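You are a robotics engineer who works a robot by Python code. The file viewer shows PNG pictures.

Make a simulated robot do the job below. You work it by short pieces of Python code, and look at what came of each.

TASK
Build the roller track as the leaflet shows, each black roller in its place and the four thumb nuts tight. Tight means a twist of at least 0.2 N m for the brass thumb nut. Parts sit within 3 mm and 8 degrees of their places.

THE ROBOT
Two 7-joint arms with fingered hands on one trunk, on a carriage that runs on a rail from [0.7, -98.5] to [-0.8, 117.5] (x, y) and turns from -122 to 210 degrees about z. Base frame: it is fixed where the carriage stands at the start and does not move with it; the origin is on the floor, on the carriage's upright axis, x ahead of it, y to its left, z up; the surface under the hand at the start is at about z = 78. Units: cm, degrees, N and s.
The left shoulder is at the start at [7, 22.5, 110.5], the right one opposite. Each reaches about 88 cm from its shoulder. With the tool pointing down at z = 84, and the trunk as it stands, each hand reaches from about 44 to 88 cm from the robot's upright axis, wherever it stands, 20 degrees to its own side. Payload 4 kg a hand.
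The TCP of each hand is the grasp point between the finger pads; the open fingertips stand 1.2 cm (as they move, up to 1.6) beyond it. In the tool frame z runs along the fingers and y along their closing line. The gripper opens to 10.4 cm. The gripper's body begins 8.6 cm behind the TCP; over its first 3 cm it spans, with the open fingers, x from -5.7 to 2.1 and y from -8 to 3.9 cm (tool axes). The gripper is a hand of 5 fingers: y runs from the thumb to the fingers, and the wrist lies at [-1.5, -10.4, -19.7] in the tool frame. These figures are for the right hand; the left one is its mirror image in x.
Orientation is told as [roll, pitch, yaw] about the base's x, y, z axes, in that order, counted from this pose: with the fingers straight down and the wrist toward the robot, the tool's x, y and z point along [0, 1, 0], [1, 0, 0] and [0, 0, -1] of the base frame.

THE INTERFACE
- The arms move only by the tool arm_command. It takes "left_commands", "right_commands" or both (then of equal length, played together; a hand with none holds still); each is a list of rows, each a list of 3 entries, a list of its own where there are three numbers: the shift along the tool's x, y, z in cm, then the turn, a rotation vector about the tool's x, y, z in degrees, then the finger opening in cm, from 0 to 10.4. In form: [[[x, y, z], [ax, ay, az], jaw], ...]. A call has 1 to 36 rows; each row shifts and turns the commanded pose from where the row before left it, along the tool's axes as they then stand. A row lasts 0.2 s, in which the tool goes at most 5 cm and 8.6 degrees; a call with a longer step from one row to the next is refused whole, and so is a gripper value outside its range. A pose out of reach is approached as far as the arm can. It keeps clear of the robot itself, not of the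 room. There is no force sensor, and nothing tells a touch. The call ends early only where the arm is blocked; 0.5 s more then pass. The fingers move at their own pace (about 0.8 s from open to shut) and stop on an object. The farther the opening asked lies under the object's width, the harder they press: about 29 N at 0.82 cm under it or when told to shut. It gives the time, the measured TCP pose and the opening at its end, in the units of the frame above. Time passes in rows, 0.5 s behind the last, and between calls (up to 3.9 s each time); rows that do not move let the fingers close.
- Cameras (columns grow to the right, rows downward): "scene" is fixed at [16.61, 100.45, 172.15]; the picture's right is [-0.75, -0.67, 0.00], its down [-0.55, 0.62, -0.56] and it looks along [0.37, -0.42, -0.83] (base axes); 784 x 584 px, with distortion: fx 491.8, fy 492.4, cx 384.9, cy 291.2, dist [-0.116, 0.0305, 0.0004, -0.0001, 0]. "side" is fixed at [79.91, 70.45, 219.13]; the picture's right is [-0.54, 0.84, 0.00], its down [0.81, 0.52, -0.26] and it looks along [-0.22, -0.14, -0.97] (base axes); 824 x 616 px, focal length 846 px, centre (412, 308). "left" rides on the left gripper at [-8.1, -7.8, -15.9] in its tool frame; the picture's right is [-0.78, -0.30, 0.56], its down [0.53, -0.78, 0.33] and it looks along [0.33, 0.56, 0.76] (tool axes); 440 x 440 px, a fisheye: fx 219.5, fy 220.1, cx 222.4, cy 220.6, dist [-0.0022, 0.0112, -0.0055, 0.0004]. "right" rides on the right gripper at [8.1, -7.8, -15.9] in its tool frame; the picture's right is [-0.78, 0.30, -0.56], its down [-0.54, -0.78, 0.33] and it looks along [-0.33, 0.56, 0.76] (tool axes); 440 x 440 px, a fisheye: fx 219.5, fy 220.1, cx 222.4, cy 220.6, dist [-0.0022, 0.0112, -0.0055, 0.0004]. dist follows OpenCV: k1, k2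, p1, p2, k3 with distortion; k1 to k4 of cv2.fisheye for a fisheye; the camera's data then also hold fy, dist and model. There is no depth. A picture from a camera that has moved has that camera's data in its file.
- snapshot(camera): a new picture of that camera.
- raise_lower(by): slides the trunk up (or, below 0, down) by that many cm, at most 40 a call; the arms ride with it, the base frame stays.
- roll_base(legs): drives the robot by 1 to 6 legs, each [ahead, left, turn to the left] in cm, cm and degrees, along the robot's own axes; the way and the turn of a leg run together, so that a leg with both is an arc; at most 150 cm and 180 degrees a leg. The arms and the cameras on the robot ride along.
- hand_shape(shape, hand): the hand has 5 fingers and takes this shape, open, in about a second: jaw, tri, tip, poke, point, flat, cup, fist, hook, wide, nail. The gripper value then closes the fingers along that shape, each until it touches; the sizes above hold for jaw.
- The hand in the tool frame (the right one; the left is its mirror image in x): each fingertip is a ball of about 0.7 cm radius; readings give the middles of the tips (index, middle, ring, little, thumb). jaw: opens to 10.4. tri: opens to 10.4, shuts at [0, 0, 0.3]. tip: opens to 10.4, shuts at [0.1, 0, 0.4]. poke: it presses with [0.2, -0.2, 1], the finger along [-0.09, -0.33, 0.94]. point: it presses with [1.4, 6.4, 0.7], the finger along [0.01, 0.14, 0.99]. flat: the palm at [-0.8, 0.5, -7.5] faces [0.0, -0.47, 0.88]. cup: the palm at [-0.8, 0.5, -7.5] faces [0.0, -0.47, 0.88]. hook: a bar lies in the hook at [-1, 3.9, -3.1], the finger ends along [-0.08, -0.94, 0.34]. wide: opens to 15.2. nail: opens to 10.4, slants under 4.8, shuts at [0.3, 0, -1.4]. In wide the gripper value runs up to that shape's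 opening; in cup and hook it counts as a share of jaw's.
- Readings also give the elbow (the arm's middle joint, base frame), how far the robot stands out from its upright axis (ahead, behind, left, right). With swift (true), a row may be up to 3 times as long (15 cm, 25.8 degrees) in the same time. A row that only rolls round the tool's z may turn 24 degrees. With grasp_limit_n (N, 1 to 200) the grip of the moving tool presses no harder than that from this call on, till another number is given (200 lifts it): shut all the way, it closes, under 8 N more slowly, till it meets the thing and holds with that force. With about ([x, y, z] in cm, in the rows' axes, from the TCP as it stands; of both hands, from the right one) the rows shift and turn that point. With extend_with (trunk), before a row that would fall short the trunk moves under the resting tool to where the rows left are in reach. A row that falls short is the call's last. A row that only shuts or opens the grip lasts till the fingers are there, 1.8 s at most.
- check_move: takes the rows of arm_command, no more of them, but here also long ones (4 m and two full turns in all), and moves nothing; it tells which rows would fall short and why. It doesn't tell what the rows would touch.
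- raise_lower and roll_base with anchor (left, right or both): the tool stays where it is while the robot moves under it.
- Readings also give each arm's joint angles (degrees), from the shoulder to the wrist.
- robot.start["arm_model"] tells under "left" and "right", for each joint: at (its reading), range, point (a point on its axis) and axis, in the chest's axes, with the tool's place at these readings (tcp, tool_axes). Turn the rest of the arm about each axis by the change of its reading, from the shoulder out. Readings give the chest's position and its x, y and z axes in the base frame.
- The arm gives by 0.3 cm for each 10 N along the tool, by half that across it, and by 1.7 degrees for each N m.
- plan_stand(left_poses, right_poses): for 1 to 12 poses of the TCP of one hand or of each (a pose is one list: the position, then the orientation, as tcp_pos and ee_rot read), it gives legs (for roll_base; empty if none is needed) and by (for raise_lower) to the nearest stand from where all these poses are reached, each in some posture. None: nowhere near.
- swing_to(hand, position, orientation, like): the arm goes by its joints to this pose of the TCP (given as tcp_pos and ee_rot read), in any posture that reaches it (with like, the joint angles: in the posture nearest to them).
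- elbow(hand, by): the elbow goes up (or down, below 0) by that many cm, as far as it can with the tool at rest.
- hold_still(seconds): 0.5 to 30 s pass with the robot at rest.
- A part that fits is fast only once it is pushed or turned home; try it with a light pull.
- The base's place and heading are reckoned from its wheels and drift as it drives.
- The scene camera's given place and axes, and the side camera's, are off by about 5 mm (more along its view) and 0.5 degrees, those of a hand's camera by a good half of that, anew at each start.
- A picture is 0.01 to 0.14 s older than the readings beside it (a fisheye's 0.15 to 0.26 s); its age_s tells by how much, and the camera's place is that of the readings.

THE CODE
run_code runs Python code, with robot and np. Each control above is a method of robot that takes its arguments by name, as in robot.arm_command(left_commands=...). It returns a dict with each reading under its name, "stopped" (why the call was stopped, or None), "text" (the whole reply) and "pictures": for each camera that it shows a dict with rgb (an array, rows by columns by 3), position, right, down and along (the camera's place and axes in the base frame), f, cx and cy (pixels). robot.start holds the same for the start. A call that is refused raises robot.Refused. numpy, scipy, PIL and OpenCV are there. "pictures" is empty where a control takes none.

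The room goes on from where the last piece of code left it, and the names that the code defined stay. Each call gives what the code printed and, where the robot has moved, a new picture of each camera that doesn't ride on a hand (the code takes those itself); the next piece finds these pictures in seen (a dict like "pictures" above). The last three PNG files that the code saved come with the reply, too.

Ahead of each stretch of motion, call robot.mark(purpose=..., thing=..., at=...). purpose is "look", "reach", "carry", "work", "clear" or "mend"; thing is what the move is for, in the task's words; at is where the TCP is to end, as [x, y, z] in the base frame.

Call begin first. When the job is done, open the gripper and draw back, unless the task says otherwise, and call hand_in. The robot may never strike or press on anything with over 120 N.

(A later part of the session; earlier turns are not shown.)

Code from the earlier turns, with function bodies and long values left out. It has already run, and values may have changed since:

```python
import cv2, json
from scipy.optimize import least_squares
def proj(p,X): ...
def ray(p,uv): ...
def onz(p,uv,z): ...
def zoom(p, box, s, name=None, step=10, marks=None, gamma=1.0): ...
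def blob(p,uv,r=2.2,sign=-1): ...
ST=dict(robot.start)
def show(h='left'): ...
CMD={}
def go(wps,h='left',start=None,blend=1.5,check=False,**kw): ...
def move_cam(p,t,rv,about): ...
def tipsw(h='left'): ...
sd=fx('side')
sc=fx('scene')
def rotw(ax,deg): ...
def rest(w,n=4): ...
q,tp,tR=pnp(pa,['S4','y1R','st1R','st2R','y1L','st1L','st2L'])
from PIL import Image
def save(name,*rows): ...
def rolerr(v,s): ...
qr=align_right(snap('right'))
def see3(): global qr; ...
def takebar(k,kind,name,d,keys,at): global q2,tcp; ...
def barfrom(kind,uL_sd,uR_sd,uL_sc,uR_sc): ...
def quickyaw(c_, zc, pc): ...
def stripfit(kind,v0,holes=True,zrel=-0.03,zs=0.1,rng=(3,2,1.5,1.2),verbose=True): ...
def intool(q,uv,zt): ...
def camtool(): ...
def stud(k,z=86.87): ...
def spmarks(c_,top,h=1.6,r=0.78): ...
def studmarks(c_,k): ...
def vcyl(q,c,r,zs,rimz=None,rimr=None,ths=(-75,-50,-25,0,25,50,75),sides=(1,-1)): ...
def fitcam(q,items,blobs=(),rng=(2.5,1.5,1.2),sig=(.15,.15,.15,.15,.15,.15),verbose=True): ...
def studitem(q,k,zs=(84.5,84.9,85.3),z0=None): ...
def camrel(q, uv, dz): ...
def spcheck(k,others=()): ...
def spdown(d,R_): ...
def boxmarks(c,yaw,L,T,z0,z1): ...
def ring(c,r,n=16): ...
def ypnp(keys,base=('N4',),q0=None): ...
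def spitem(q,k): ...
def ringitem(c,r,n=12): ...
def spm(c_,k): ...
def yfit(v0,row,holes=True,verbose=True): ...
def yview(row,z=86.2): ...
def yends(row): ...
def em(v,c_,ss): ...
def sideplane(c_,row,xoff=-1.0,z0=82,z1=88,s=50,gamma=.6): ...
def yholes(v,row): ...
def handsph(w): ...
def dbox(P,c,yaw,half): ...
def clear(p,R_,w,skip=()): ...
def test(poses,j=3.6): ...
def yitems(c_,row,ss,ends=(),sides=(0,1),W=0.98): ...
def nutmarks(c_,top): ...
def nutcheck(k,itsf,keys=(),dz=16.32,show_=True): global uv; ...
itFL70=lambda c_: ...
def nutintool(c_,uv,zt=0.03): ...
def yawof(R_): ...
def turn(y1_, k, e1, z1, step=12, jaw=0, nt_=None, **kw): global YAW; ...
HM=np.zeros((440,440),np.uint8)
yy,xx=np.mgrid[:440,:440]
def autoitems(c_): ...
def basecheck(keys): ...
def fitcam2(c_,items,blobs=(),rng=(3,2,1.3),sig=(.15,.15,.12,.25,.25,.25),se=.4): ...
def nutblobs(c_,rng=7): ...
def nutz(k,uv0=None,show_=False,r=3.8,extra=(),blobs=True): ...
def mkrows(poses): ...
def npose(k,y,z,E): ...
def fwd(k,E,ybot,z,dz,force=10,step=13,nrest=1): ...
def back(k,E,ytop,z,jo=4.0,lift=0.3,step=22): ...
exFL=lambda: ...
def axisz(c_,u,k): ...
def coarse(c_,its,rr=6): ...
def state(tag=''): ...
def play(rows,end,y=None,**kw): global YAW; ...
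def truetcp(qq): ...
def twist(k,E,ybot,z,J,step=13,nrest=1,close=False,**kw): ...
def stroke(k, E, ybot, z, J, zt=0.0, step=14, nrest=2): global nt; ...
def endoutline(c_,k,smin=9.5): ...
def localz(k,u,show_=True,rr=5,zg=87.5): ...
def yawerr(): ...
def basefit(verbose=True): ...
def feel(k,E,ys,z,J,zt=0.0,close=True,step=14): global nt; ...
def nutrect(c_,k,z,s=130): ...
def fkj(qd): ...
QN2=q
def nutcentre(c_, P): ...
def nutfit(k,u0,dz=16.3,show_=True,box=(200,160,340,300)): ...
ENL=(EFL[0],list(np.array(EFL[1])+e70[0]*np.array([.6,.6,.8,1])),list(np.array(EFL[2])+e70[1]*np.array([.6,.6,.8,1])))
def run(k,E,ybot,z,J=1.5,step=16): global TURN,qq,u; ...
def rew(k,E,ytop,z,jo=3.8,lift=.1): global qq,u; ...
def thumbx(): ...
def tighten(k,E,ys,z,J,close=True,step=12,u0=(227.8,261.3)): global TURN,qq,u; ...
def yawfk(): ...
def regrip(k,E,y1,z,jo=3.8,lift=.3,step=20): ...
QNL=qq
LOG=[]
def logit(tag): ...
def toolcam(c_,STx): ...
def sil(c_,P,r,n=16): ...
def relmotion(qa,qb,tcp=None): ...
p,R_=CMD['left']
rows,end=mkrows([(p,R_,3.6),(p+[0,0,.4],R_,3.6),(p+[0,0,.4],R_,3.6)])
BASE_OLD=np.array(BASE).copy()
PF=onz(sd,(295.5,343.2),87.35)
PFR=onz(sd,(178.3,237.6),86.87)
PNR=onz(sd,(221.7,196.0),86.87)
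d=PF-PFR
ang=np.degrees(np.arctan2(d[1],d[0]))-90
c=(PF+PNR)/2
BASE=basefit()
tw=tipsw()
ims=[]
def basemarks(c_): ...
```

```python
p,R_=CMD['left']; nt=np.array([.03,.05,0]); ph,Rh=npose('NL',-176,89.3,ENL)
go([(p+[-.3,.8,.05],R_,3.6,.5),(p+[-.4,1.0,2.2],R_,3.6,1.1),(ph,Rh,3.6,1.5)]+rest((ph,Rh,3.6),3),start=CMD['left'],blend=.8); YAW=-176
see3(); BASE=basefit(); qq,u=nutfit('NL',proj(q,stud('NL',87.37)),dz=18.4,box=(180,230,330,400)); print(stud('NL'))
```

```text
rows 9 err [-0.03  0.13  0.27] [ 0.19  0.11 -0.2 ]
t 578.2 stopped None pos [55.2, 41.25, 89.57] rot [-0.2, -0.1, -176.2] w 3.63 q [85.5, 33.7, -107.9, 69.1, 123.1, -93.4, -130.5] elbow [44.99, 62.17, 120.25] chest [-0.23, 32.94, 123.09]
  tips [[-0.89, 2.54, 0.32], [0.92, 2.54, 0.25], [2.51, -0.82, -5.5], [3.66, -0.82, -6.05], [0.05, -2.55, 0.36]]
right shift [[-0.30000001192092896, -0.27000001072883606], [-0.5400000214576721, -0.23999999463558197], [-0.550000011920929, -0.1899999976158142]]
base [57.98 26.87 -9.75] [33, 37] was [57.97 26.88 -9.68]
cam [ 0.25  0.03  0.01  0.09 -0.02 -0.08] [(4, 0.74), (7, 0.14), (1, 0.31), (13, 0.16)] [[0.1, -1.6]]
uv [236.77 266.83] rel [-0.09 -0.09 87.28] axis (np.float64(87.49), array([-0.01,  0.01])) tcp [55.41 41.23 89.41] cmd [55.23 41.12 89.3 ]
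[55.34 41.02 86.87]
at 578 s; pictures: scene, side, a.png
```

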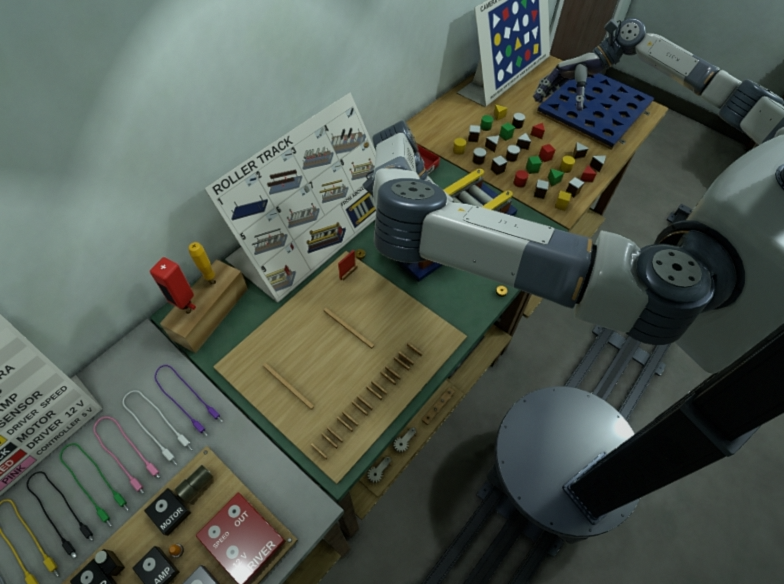

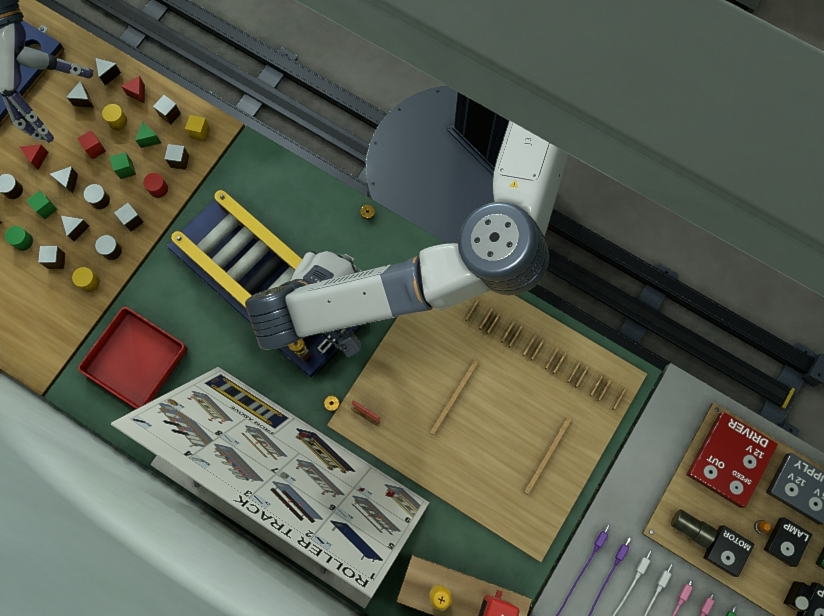

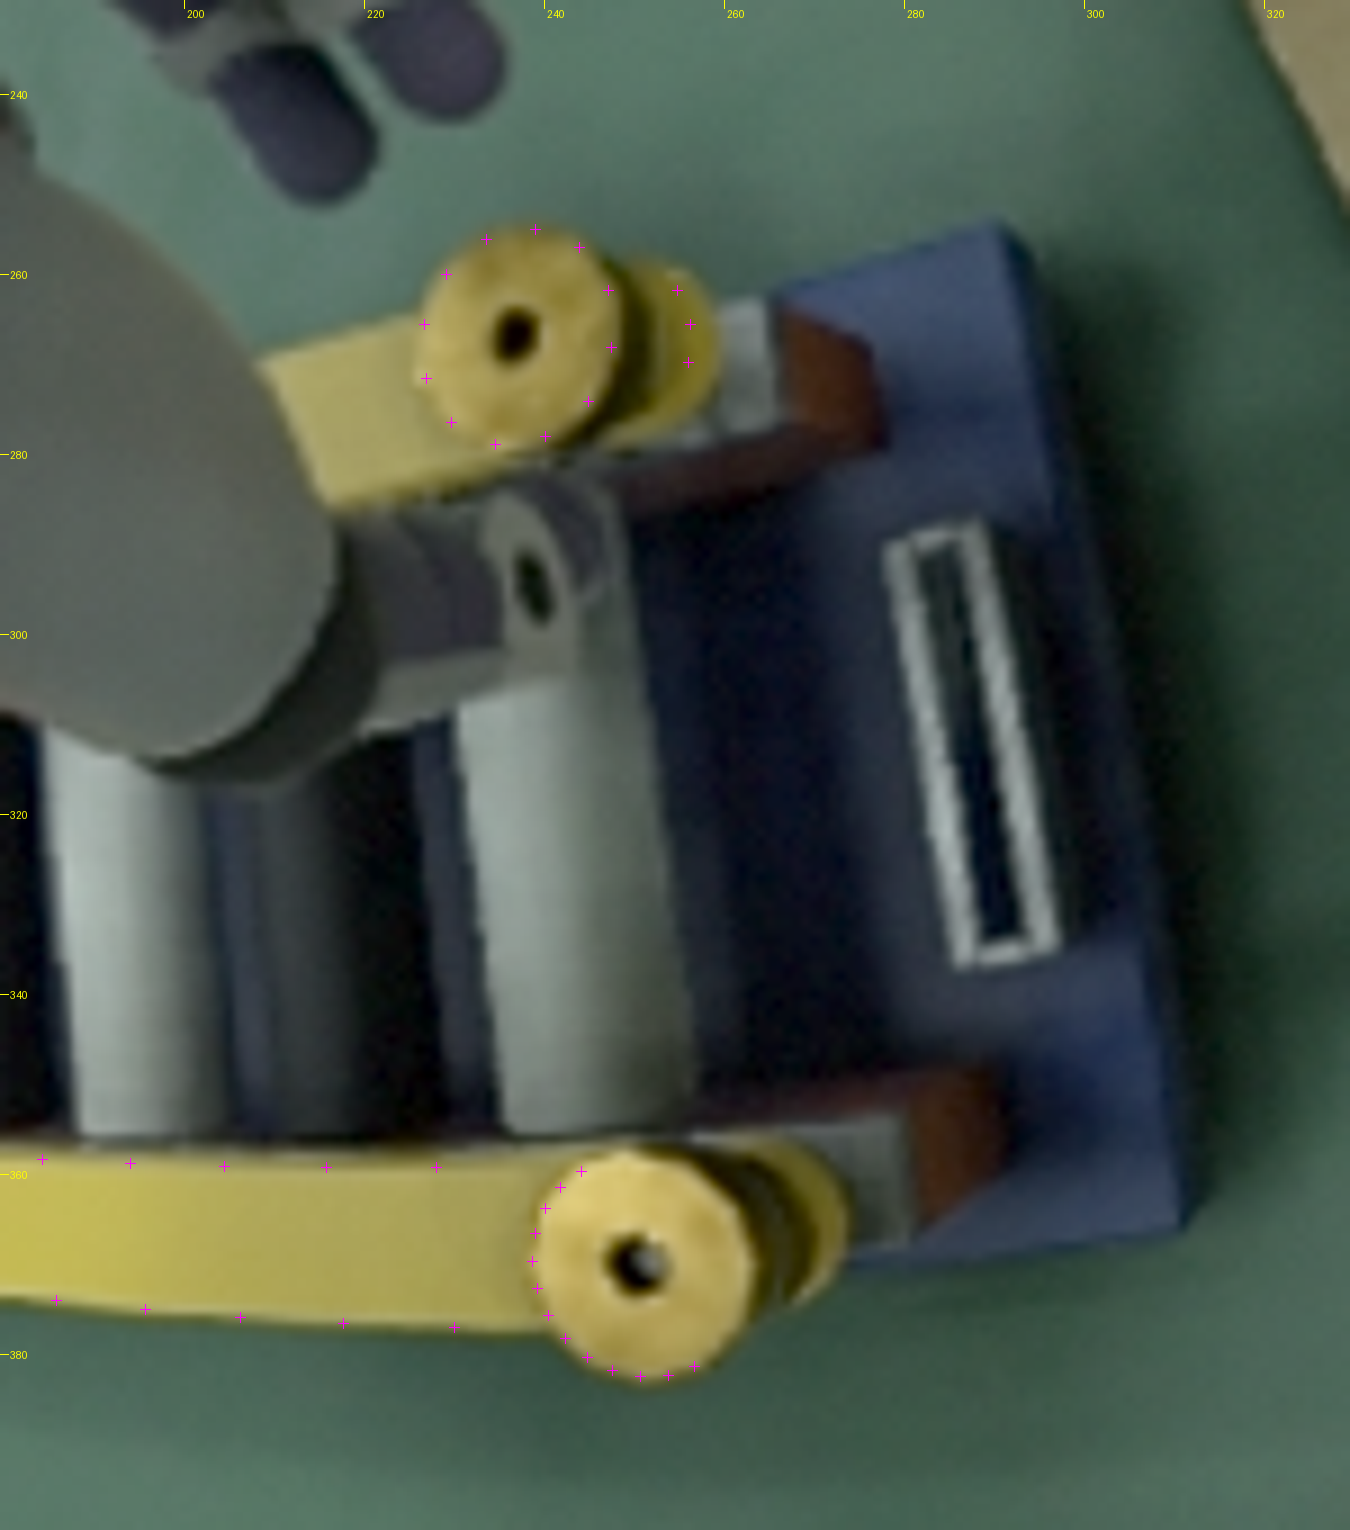

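```python
def depthpts(c_,A):
    o=c_['position']; P=[]; cls=[]
    for a in A:
        d=ray(c_,a); Pp=o+d*200; c=0
        if d[2]<-.05:
            t=o+d*(78.3-o[2])/d[2]
            if 35.5<t[0]<76 and -5<t[1]<92: Pp=t; c=1
            elif t[0]<33: Pp=o+d*min(220,-o[2]/d[2]); c=0
            else: Pp=t; c=3
            for z in (78.5,82,86.5):
                l=rotw([0,0,1],-BASE[2])@(o+d*(z-o[2])/d[2]-[BASE[0],BASE[1],0])
                if abs(l[0])<9.5 and abs(l[1])<19.5: c=2
            for z in (79,82,85):
                if np.hypot(*(o+d*(z-o[2])/d[2]-[67.7,54,z])[:2])<3.5: c=2
        P.append(Pp); cls.append(c)
    return np.array(P),np.array(cls)
def relm(la,lb,dbg=False):
    qa,qb=la[2],lb[2]; (pa_,Ra),(pb_,Rb2)=la[4],lb[4]; Rr=Rb2@Ra.T
    qp=dict(qa); qp['position']=pb_+Rr@(qa['position']-pa_)
    for k_ in ('right','down','along'): qp[k_]=Rr@np.array(qa[k_],float)
    ga,gb=[cv2.GaussianBlur(cv2.cvtColor(c['rgb'],cv2.COLOR_RGB2GRAY).astype(np.float32),(0,0),.9) for c in (qa,qb)]
    M=((cv2.dilate((HM>0).astype(np.uint8),np.ones((21,21)))==0)&(np.hypot(xx-222,yy-220)<200)&(np.hypot(xx-228,yy-260)>52)).astype(np.uint8)
    B=cv2.goodFeaturesToTrack(gb,500,.004,7,mask=M,blockSize=7)[:,0]; P,cls=depthpts(qp,B); m=cls<2; B,P,cls=B[m],P[m],cls[m]
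    out=[]; g_=np.stack(np.meshgrid(np.arange(-9,10),np.arange(-9,10)),-1).astype(np.float32)
    for b,Pp,c in zip(B,P,cls):
        P3,_=depthpts(qp,[b,b+[1,0],b+[0,1]]); a3=proj(qa,P3); ai=np.round(a3[0]).astype(int)
        if (ai<10).any() or (ai>429).any() or not M[ai[1],ai[0]]: continue
        Jm=np.array([a3[1]-a3[0],a3[2]-a3[0]]); mp=(a3[0]+g_@Jm).astype(np.float32); T=cv2.remap(ga,mp[...,0],mp[...,1],cv2.INTER_CUBIC)
        s=np.zeros(2,np.float32)
        for it in range(12):
            mb=(b+s+g_).astype(np.float32); I=cv2.remap(gb,mb[...,0],mb[...,1],cv2.INTER_CUBIC); gy,gx=np.gradient(I)
            Am=np.c_[gx.ravel(),gy.ravel(),(I-I.mean()).ravel(),np.ones(I.size)]; x,*_=np.linalg.lstsq(Am,(T-I).ravel(),rcond=None); s+=np.clip(x[:2],-1,1)
        e=(T-I).ravel()-Am@x; H=Am[:,:2].T@Am[:,:2]/(e.var()*12+2)
        if np.abs(s).max()<6: out.append((Pp,b+s,np.linalg.cholesky(np.linalg.inv(np.linalg.inv(H)+np.eye(2)*.07**2)).T,c))
    P=np.array([o[0] for o in out]); U=np.array([o[1] for o in out]); W=np.array([o[2] for o in out]); cl=np.array([o[3] for o in out])
    f=lambda v:np.einsum('nij,nj->ni',W,proj(move_cam(qp,v[:3],v[3:],pb_),P)-U).ravel()
    s=least_squares(f,np.zeros(6),loss='soft_l1'); s=least_squares(f,s.x,loss='cauchy'); cov=np.linalg.inv(s.jac.T@s.jac); r=proj(move_cam(qp,s.x[:3],s.x[3:],pb_),P)-U
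    print('%s->%s'%(la[0],lb[0]),'d',np.round(s.x[:3],2),'tilt',np.round(s.x[3:5],2),'YAW %.3f +- %.3f'%(s.x[5],np.sqrt(cov[5,5])),'n',(cl==0).sum(),(cl==1).sum(),'res %.2f'%np.median(np.hypot(*r.T)))
    if dbg:
        im=cv2.resize(qb['rgb'],None,fx=3,fy=3).copy()
        for u_,r_,c in zip(U,r,cl): cv2.line(im,tuple((u_*3).astype(int)),tuple((u_*3+r_*40).astype(int)),(255,0,255) if c else (255,255,0),1); cv2.circle(im,tuple((u_*3).astype(int)),2,(255,0,0),-1)
        Image.fromarray(im).save('a.png')
    return s.x
B_=BASE; BASE=BASE_OLD
for i in range(0,11): relm(LOG[i],LOG[i+1],dbg=(i==10))
relm(LOG[7],LOG[11]); relm(LOG[7],LOG[10])
BASE=B_
```

```text
a->b d [-0.1   0.   -0.03] tilt [-0.02  0.17] YAW 0.155 +- 0.010 n 71 36 res 0.38
b->h0 d [ 0.   -0.03 -0.02] tilt [ 0.01 -0.01] YAW 0.036 +- 0.004 n 87 44 res 0.08
h0->h1 d [-0.01  0.09 -0.1 ] tilt [0.02 0.1 ] YAW 0.024 +- 0.004 n 89 46 res 0.12
h1->h2 d [-0.01 -0.04  0.01] tilt [-0.   -0.04] YAW 0.009 +- 0.004 n 86 45 res 0.09
h2->h3 d [-0.01  0.    0.03] tilt [ 0.03 -0.01] YAW -0.018 +- 0.003 n 90 40 res 0.06
h3->open d [ 0.03  0.05 -0.29] tilt [-0.01 -0.03] YAW -0.042 +- 0.004 n 91 42 res 0.14
open->closed d [0.04 0.03 0.11] tilt [0.01 0.01] YAW 0.014 +- 0.004 n 89 39 res 0.08
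closed->tw d [ 0.08 -0.01 -0.08] tilt [ 0.15 -0.36] YAW 0.348 +- 0.014 n 57 30 res 0.39
tw->tw2 d [ 0.05  0.06 -0.03] tilt [0.4  0.22] YAW -0.114 +- 0.012 n 48 36 res 0.25
tw2->held d [ 0.04  0.03 -0.01] tilt [ 0.05 -0.02] YAW -0.165 +- 0.007 n 47 41 res 0.15
held->open d [-0.16 -0.08 -0.02] tilt [-0.04  0.07] YAW -0.226 +- 0.006 n 54 41 res 0.14
closed->open d [ 0.09 -0.13 -0.15] tilt [ 0.66 -0.19] YAW -0.141 +- 0.027 n 38 21 res 0.45
closed->held d [ 0.17  0.12 -0.24] tilt [ 0.7  -0.21] YAW 0.136 +- 0.022 n 32 22 res 0.45
at 578 s; pictures: a.png
```

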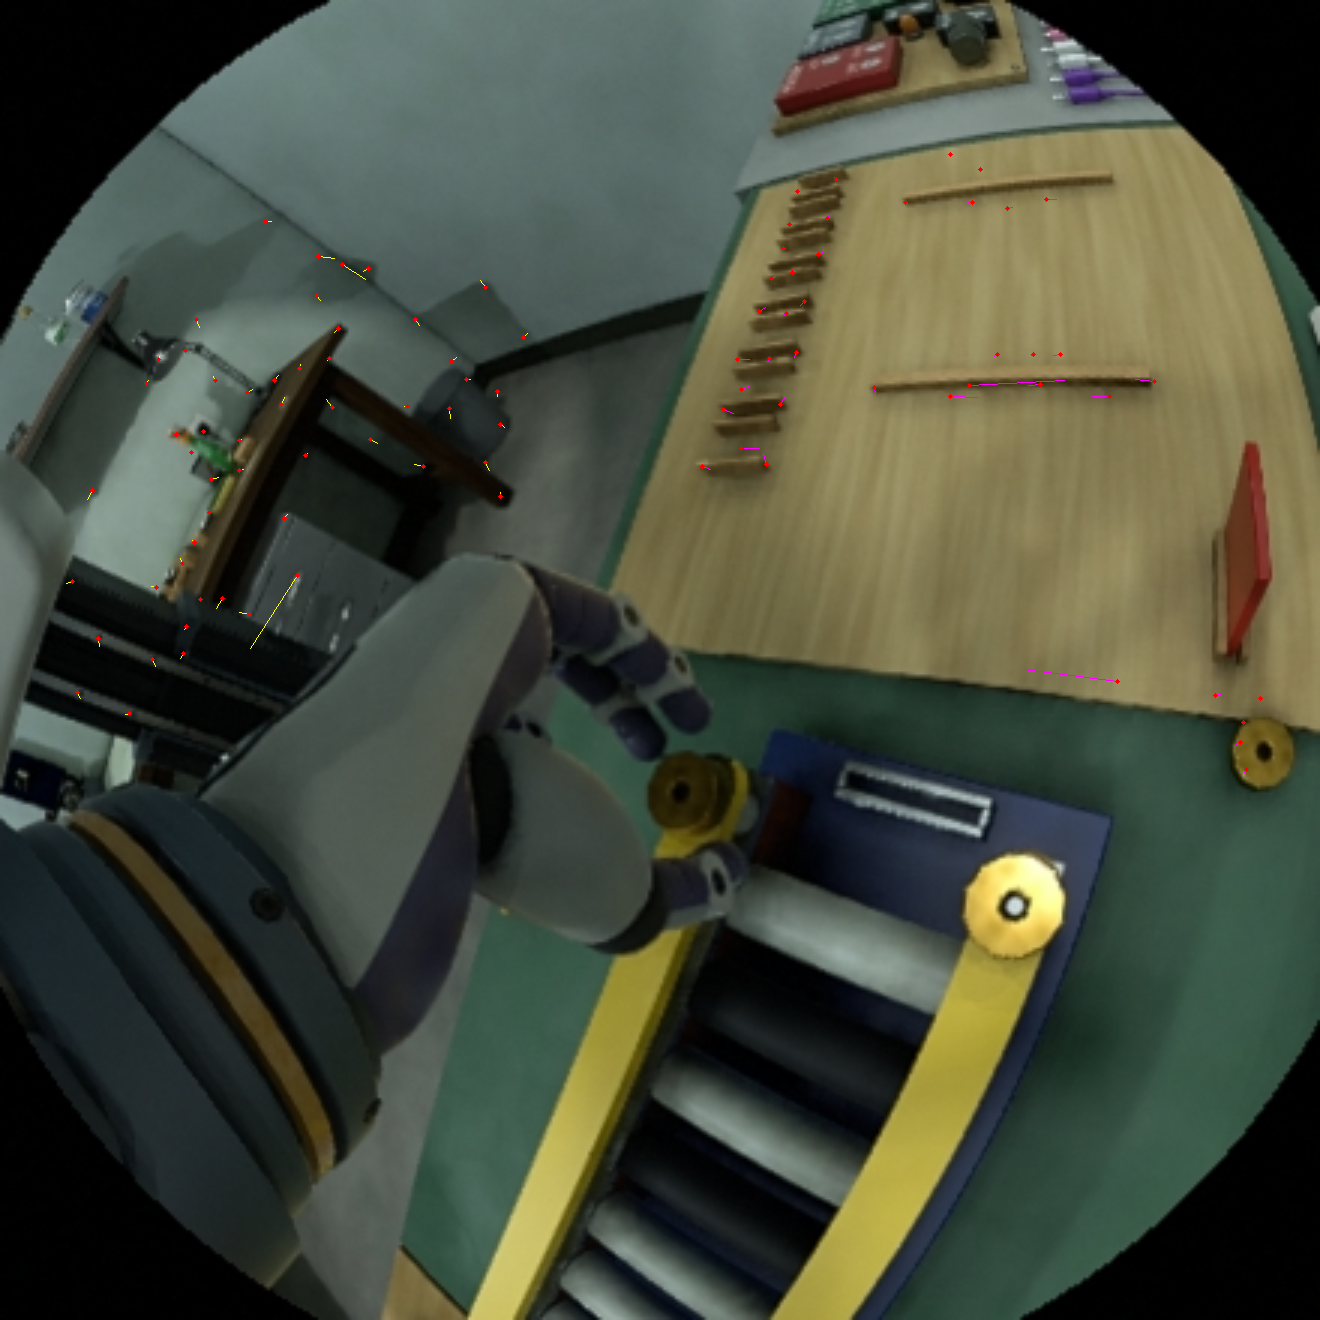

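```python
robot.mark(purpose='work',thing='brass thumb nut',at=list(stud('NL',87.3)))
n_=nutintool(q,u,2.05); print(n_)
pc,Rc=CMD['left']; d=Rc@[n_[0]-.04,n_[1]-.06,0]; g=pc+d; g[2]=87.2
ENL=(ENL[0],[v+d[0] for v in ENL[1]],[v+d[1] for v in ENL[2]]); print(d)
go([(g,Rc,3.6,.8),(g,Rc,3.6,.8)],start=CMD['left'],blend=.8); ims=[logit('open')]; print(nutintool(q,blob(q,(226.5,262.5),3.8),0.0))
rows,end=mkrows([CMD['left']+(1.0,)]); play(rows,end,grasp_limit_n=15); ims.append(logit('closed15')); relm(LOG[-2],LOG[-1])
save('a.png',ims)
```

```text
[0.26 0.15 2.05]
[-0.07 -0.23  0.  ]
rows 4 err [-0.1   0.13  0.22] [ 0.19  0.11 -0.2 ]
t 579.2 stopped None pos [55.05, 41.02, 87.42] rot [-0.2, -0.1, -176.2] w 3.63 q [83.3, 32.8, -107.7, 67.5, 122.0, -92.1, -131.4] elbow [45.08, 61.76, 119.19] chest [-0.22, 32.95, 123.09]
  tips [[-0.89, 2.54, 0.32], [0.92, 2.54, 0.25], [2.51, -0.82, -5.5], [3.66, -0.82, -6.05], [0.05, -2.55, 0.36]]
    open fk -0.07 ee -0.20 uv [229.7 264.1] tipz [0.32 0.25 0.36]
[-0.09 -0.18  0.  ]
t 580.3 yaw -176 err tool [-0.25 -0.02 -0.21] rot [ 0.2   0.01 -0.2 ] w 1.88 tips [[-0.89, 1.49], [0.9, 1.42], [-0.02, -1.69]]
    closed15 fk 0.04 ee -0.20 uv [226.6 261.8] tipz [0.47 0.27 0.3 ]
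open->closed15 d [ 0.13  0.03 -0.42] tilt [-0.05 -0.11] YAW 0.062 +- 0.005 n 91 28 res 0.14
at 580 s; pictures: scene, side, a.png
```

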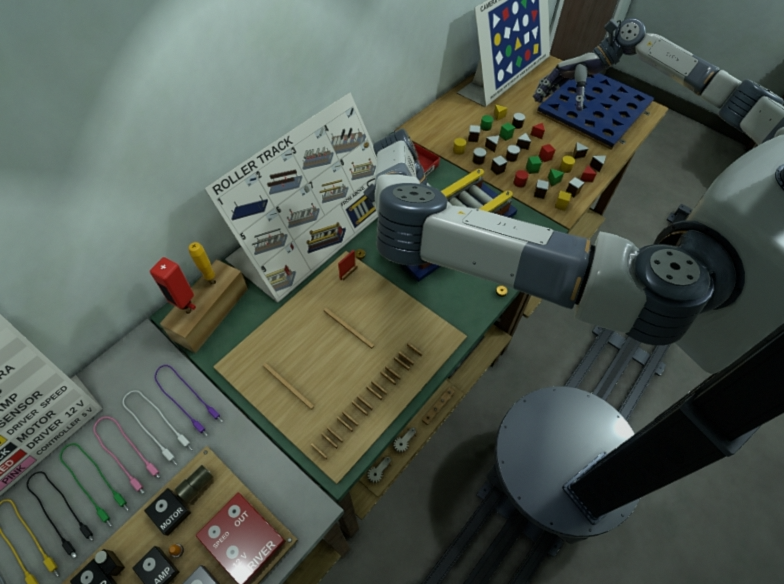

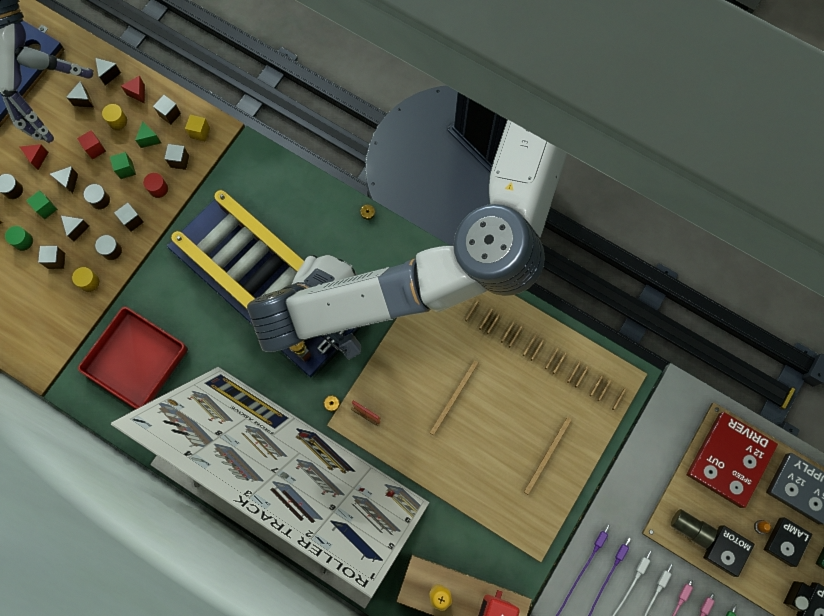

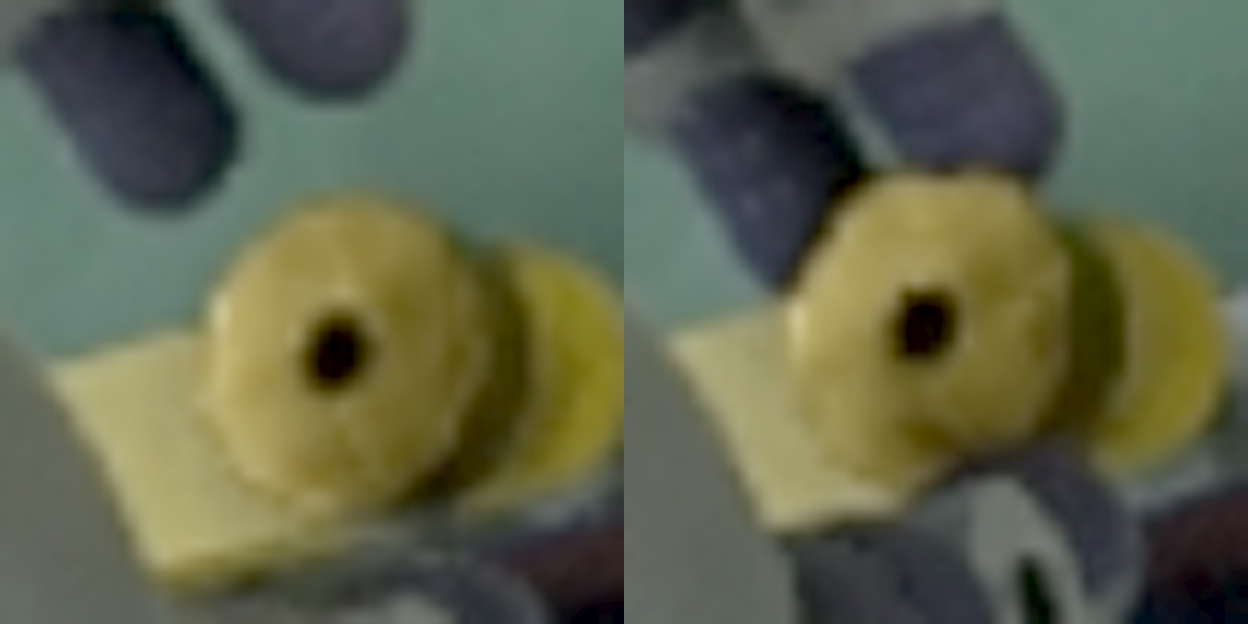

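```python
L0=LOG[-1]
twist('NL',ENL,-188,87.2,1.0,step=4,nrest=3); ims=[logit('tw15')]; relm(L0,LOG[-1])
save('a.png',ims)
```

```text
t 581.9 yaw -188 err tool [-0.1   0.12 -0.27] rot [ 0.13  0.18 -0.3 ] w 1.82 tips [[-0.89, 1.49], [0.98, 1.26], [-0.04, -1.76]]
    tw15 fk 0.01 ee -0.30 uv [228.4 261.8] tipz [0.47 0.22 0.31]
closed15->tw15 d [-0.17 -0.09 -0.17] tilt [-0.08  0.02] YAW -0.065 +- 0.010 n 65 26 res 0.45
at 582 s; pictures: scene, side, a.png
```

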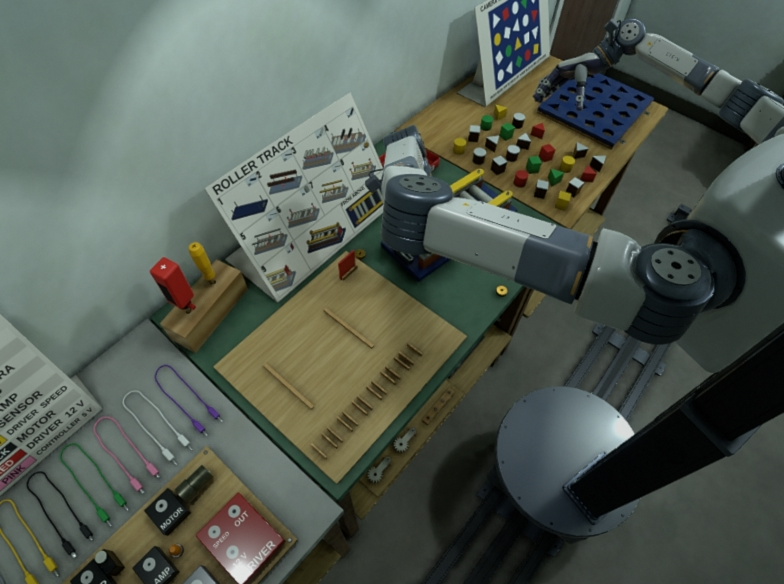

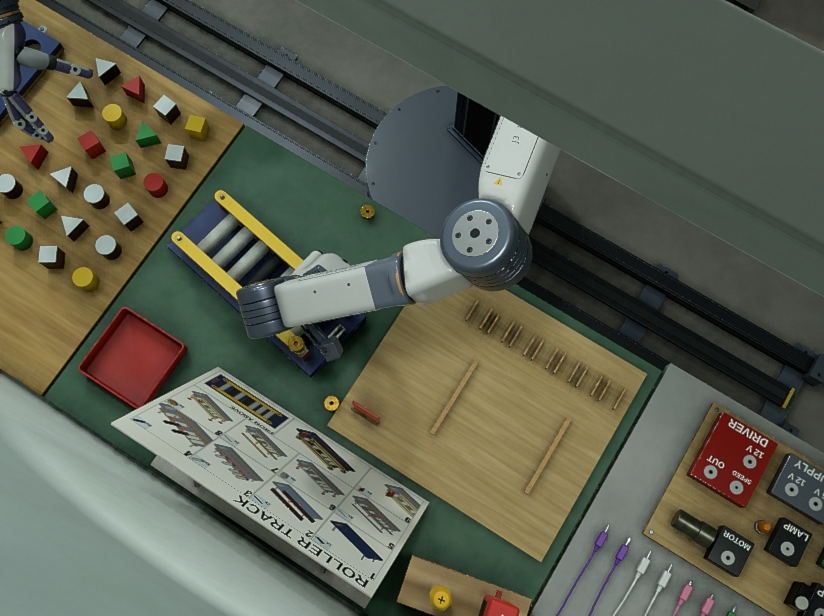

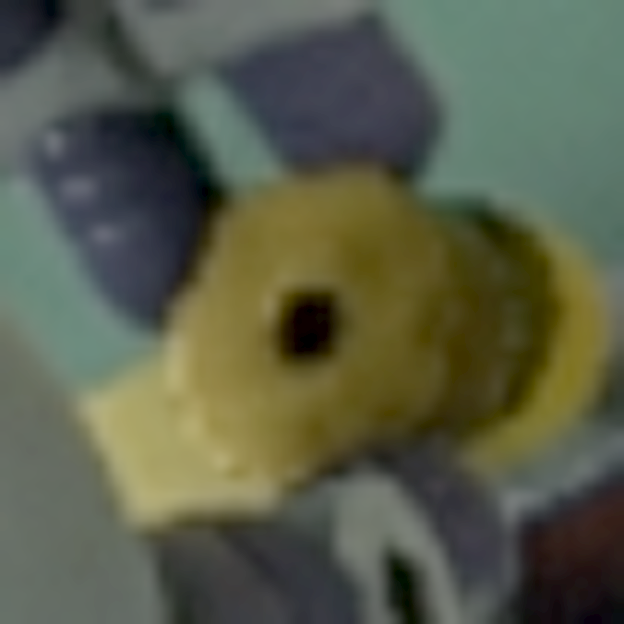

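```python
print([(i,l[0],l[1]) for i,l in enumerate(LOG)])
save('a.png',[np.array(zoom(LOG[11][2],(316,280,360,324),18,gamma=1.3)),np.array(zoom(LOG[10][2],(316,280,360,324),18,gamma=1.3))],[np.array(zoom(LOG[11][2],(399,229,440,273),18,gamma=.8)),np.array(zoom(QN2,(220,246,264,290),18,gamma=.9))])
```

```text
[(0, 'a', -190), (1, 'b', -203), (2, 'h0', -203), (3, 'h1', -203), (4, 'h2', -203), (5, 'h3', -203), (6, 'open', -203), (7, 'closed', -203), (8, 'tw', -220), (9, 'tw2', -228), (10, 'held', -228), (11, 'open', -228), (12, 'open', -178), (13, 'closed', -178), (14, 'tw', -186), (15, 'open', -186), (16, 'open', -176), (17, 'closed15', -176), (18, 'tw15', -188)]
at 582 s; pictures: a.png
```

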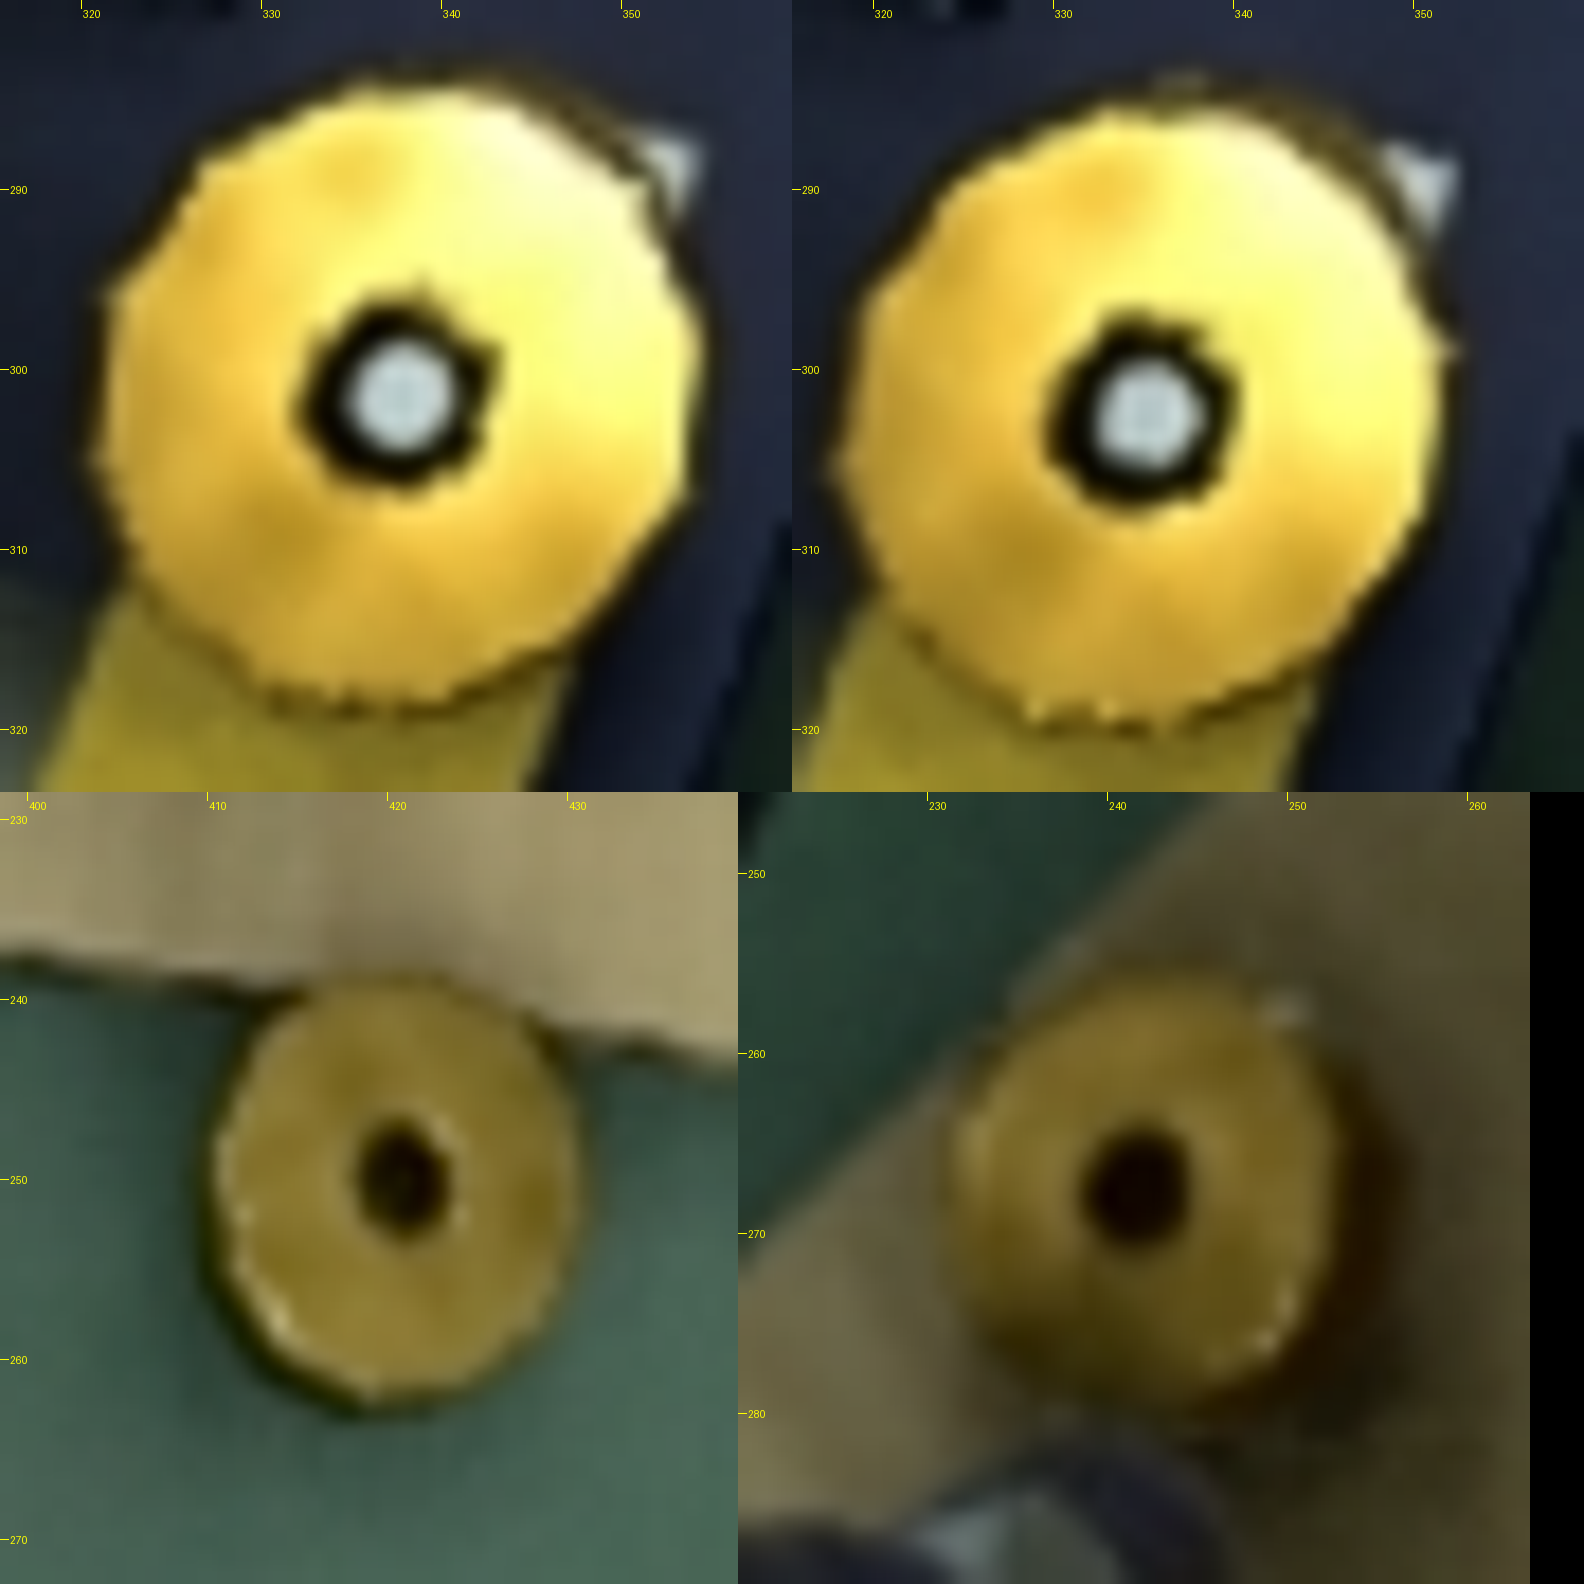

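```python
def topface(c_,u0,byaw,z=87.37,s=60,hw=1.45,refine=True):
    u_=blob(c_,u0,3.8) if refine else np.array(u0,float); P=onz(c_,u_,z); g=(np.arange(int(2*hw*s))+.5)/s-hw; Xg,Yg=np.meshgrid(g,-g)
    W=P+np.stack([Xg,Yg,0*Xg],-1)@rotw([0,0,1],byaw).T; uv_=proj(c_,W).astype(np.float32)
    return cv2.remap(c_['rgb'].astype(np.float32),uv_[...,0],uv_[...,1],cv2.INTER_CUBIC),np.hypot(Xg,Yg)
def enh(im,r,gain=9,sig=22):
    g=np.log(np.clip(im[...,0]+im[...,1],5,None)); m=((r>.42)&(r<1.08)&(im[...,2]<.72*im[...,0])).astype(np.float32)
    lo=cv2.GaussianBlur(g*m,(0,0),sig)/(cv2.GaussianBlur(m,(0,0),sig)+1e-6); hi=cv2.GaussianBlur((g-lo)*m,(0,0),3)/(cv2.GaussianBlur(m,(0,0),3)+1e-6)
    return np.repeat(np.clip(128+128*gain*hi*m,0,255)[...,None],3,2).astype(np.uint8)
pics=[('QNL',QNL,(225.1,262.8),BASE_OLD[2])]+[('%d'%i,LOG[i][2],(226.5,262.5) if i not in (12,16) else ((223.7,262.7) if i==12 else (229.7,264.1)),BASE_OLD[2] if i<15 else BASE[2]) for i in (0,1,6,7,8,10,11,12,16,17,18)]
A_=[];B2=[]
for n,c_,u0,by in pics:
    im,r=topface(c_,u0,by,s=50); a=np.clip(255*(np.clip(im,0,255)/np.percentile(im[r<1],98))**.9*.9,0,255).astype(np.uint8).copy(); cv2.putText(a,n,(2,12),0,.45,(255,255,255)); A_.append(a); B2.append(enh(im,r,sig=18))
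save('a.png',A_[:6],B2[:6],A_[6:],B2[6:]); Image.open('a.png').resize((1740,1160),Image.BICUBIC).save('a.png')
```

```text
at 582 s; pictures: a.png
```

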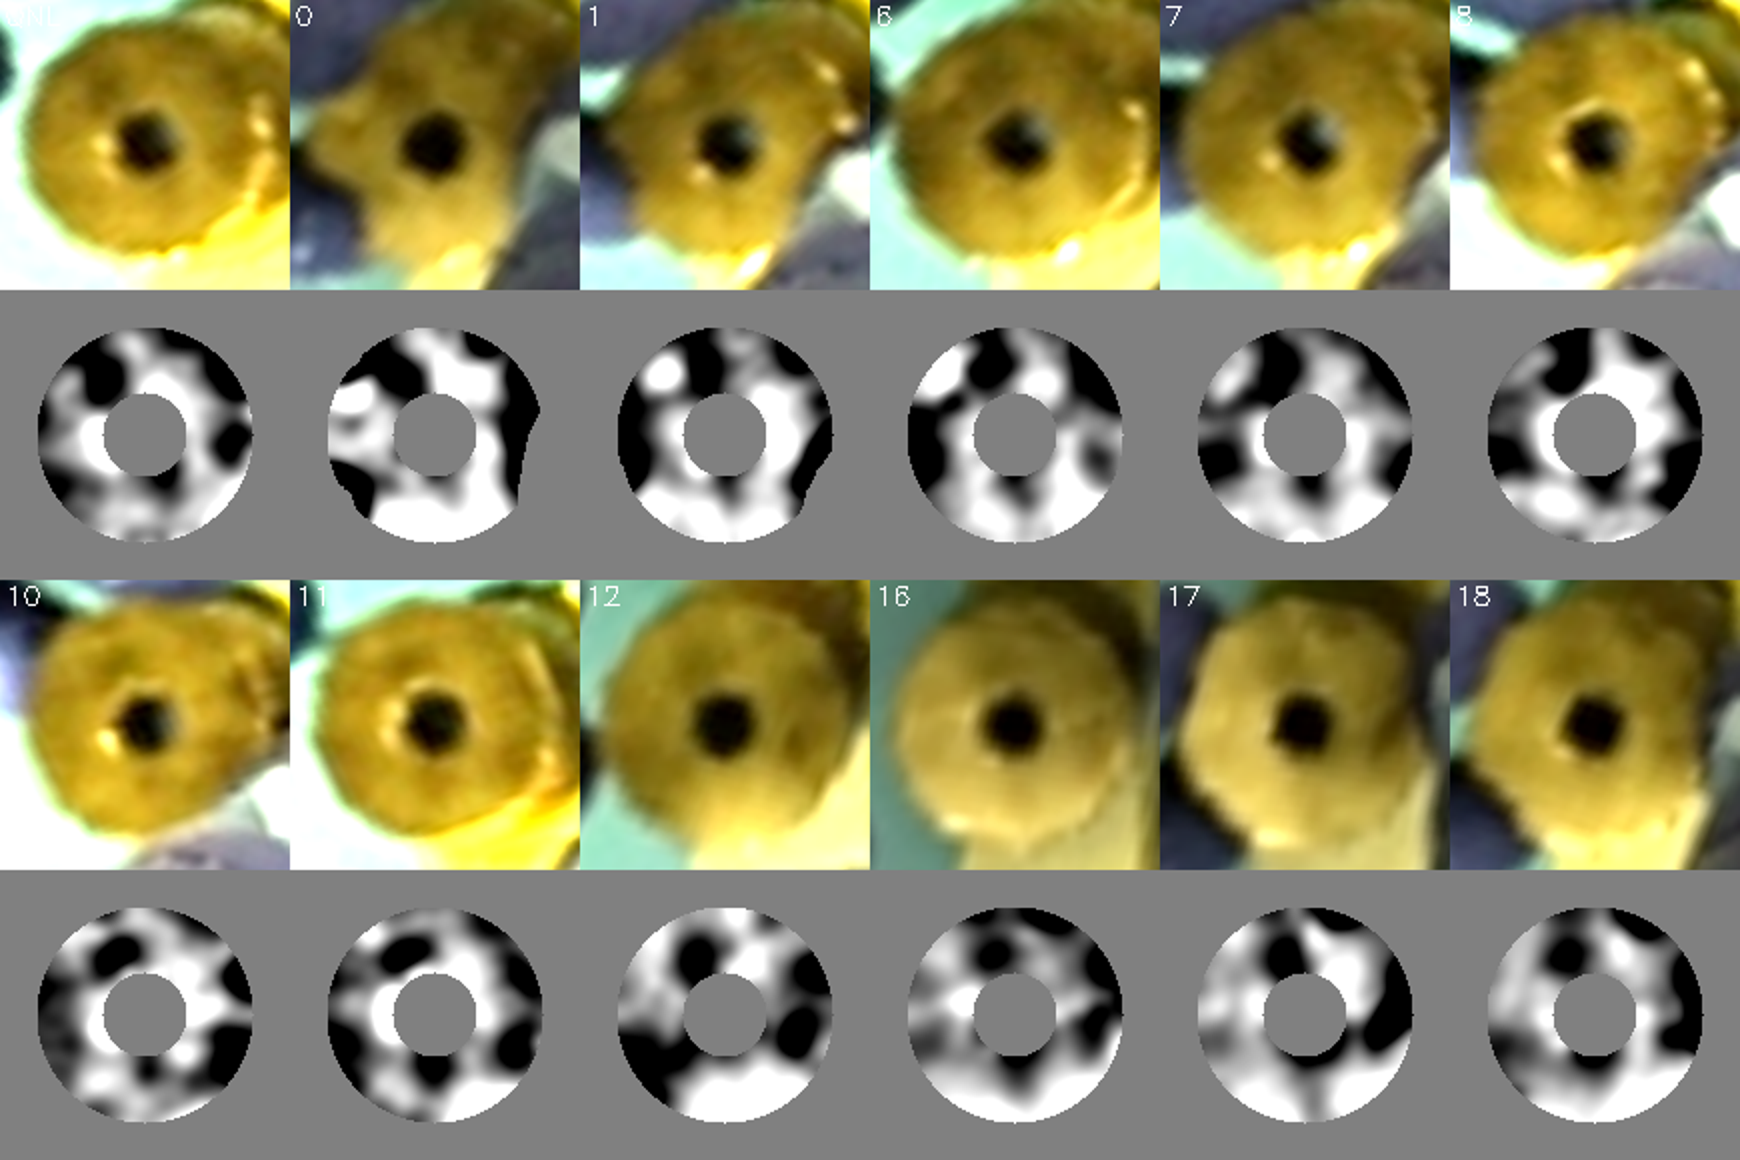

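```python
rows,end=mkrows([CMD['left']+(1.0,)]*2); play(rows,end,grasp_limit_n=21); ims=[logit('c21')]; relm(LOG[-2],LOG[-1]); L0=LOG[-1]
t=np.array(ST['left_fingertips']); clo=(t[0,1]+t[1,1])/2-t[4,1]; print('closure',clo)
if clo>2.8 and abs(t[4,0])<.3:
    twist('NL',ENL,-208,87.2,1.0,step=10,nrest=0); ims.append(logit('tw21')); relm(L0,LOG[-1])
save('a.png',ims)
```

```text
t 582.5 yaw -188 err tool [-0.08  0.13 -0.26] rot [ 0.11  0.08 -0.2 ] w 1.72 tips [[-0.96, 1.43], [0.91, 1.24], [0.1, -1.65]]
    c21 fk -0.02 ee -0.20 uv [228.1 261.8] tipz [0.3  0.18 0.34]
tw15->c21 d [ 0.    0.   -0.02] tilt [0.01 0.  ] YAW 0.023 +- 0.003 n 93 29 res 0.06
closure 2.985
t 583.6 yaw -208 err tool [ 0.14  0.17 -0.29] rot [ 0.18 -0.09 -0.4 ] w 1.56 tips [[-0.93, 1.59], [0.99, 1.26], [-0.22, -1.61]]
    tw21 fk -0.2 ee -0.40 uv [228.9 260.4] tipz [0.45 0.19 0.4 ]
c21->tw21 d [ 0.   -0.14 -0.11] tilt [-0.24  0.17] YAW 0.381 +- 0.012 n 63 34 res 0.47
at 584 s; pictures: scene, side, a.png
```

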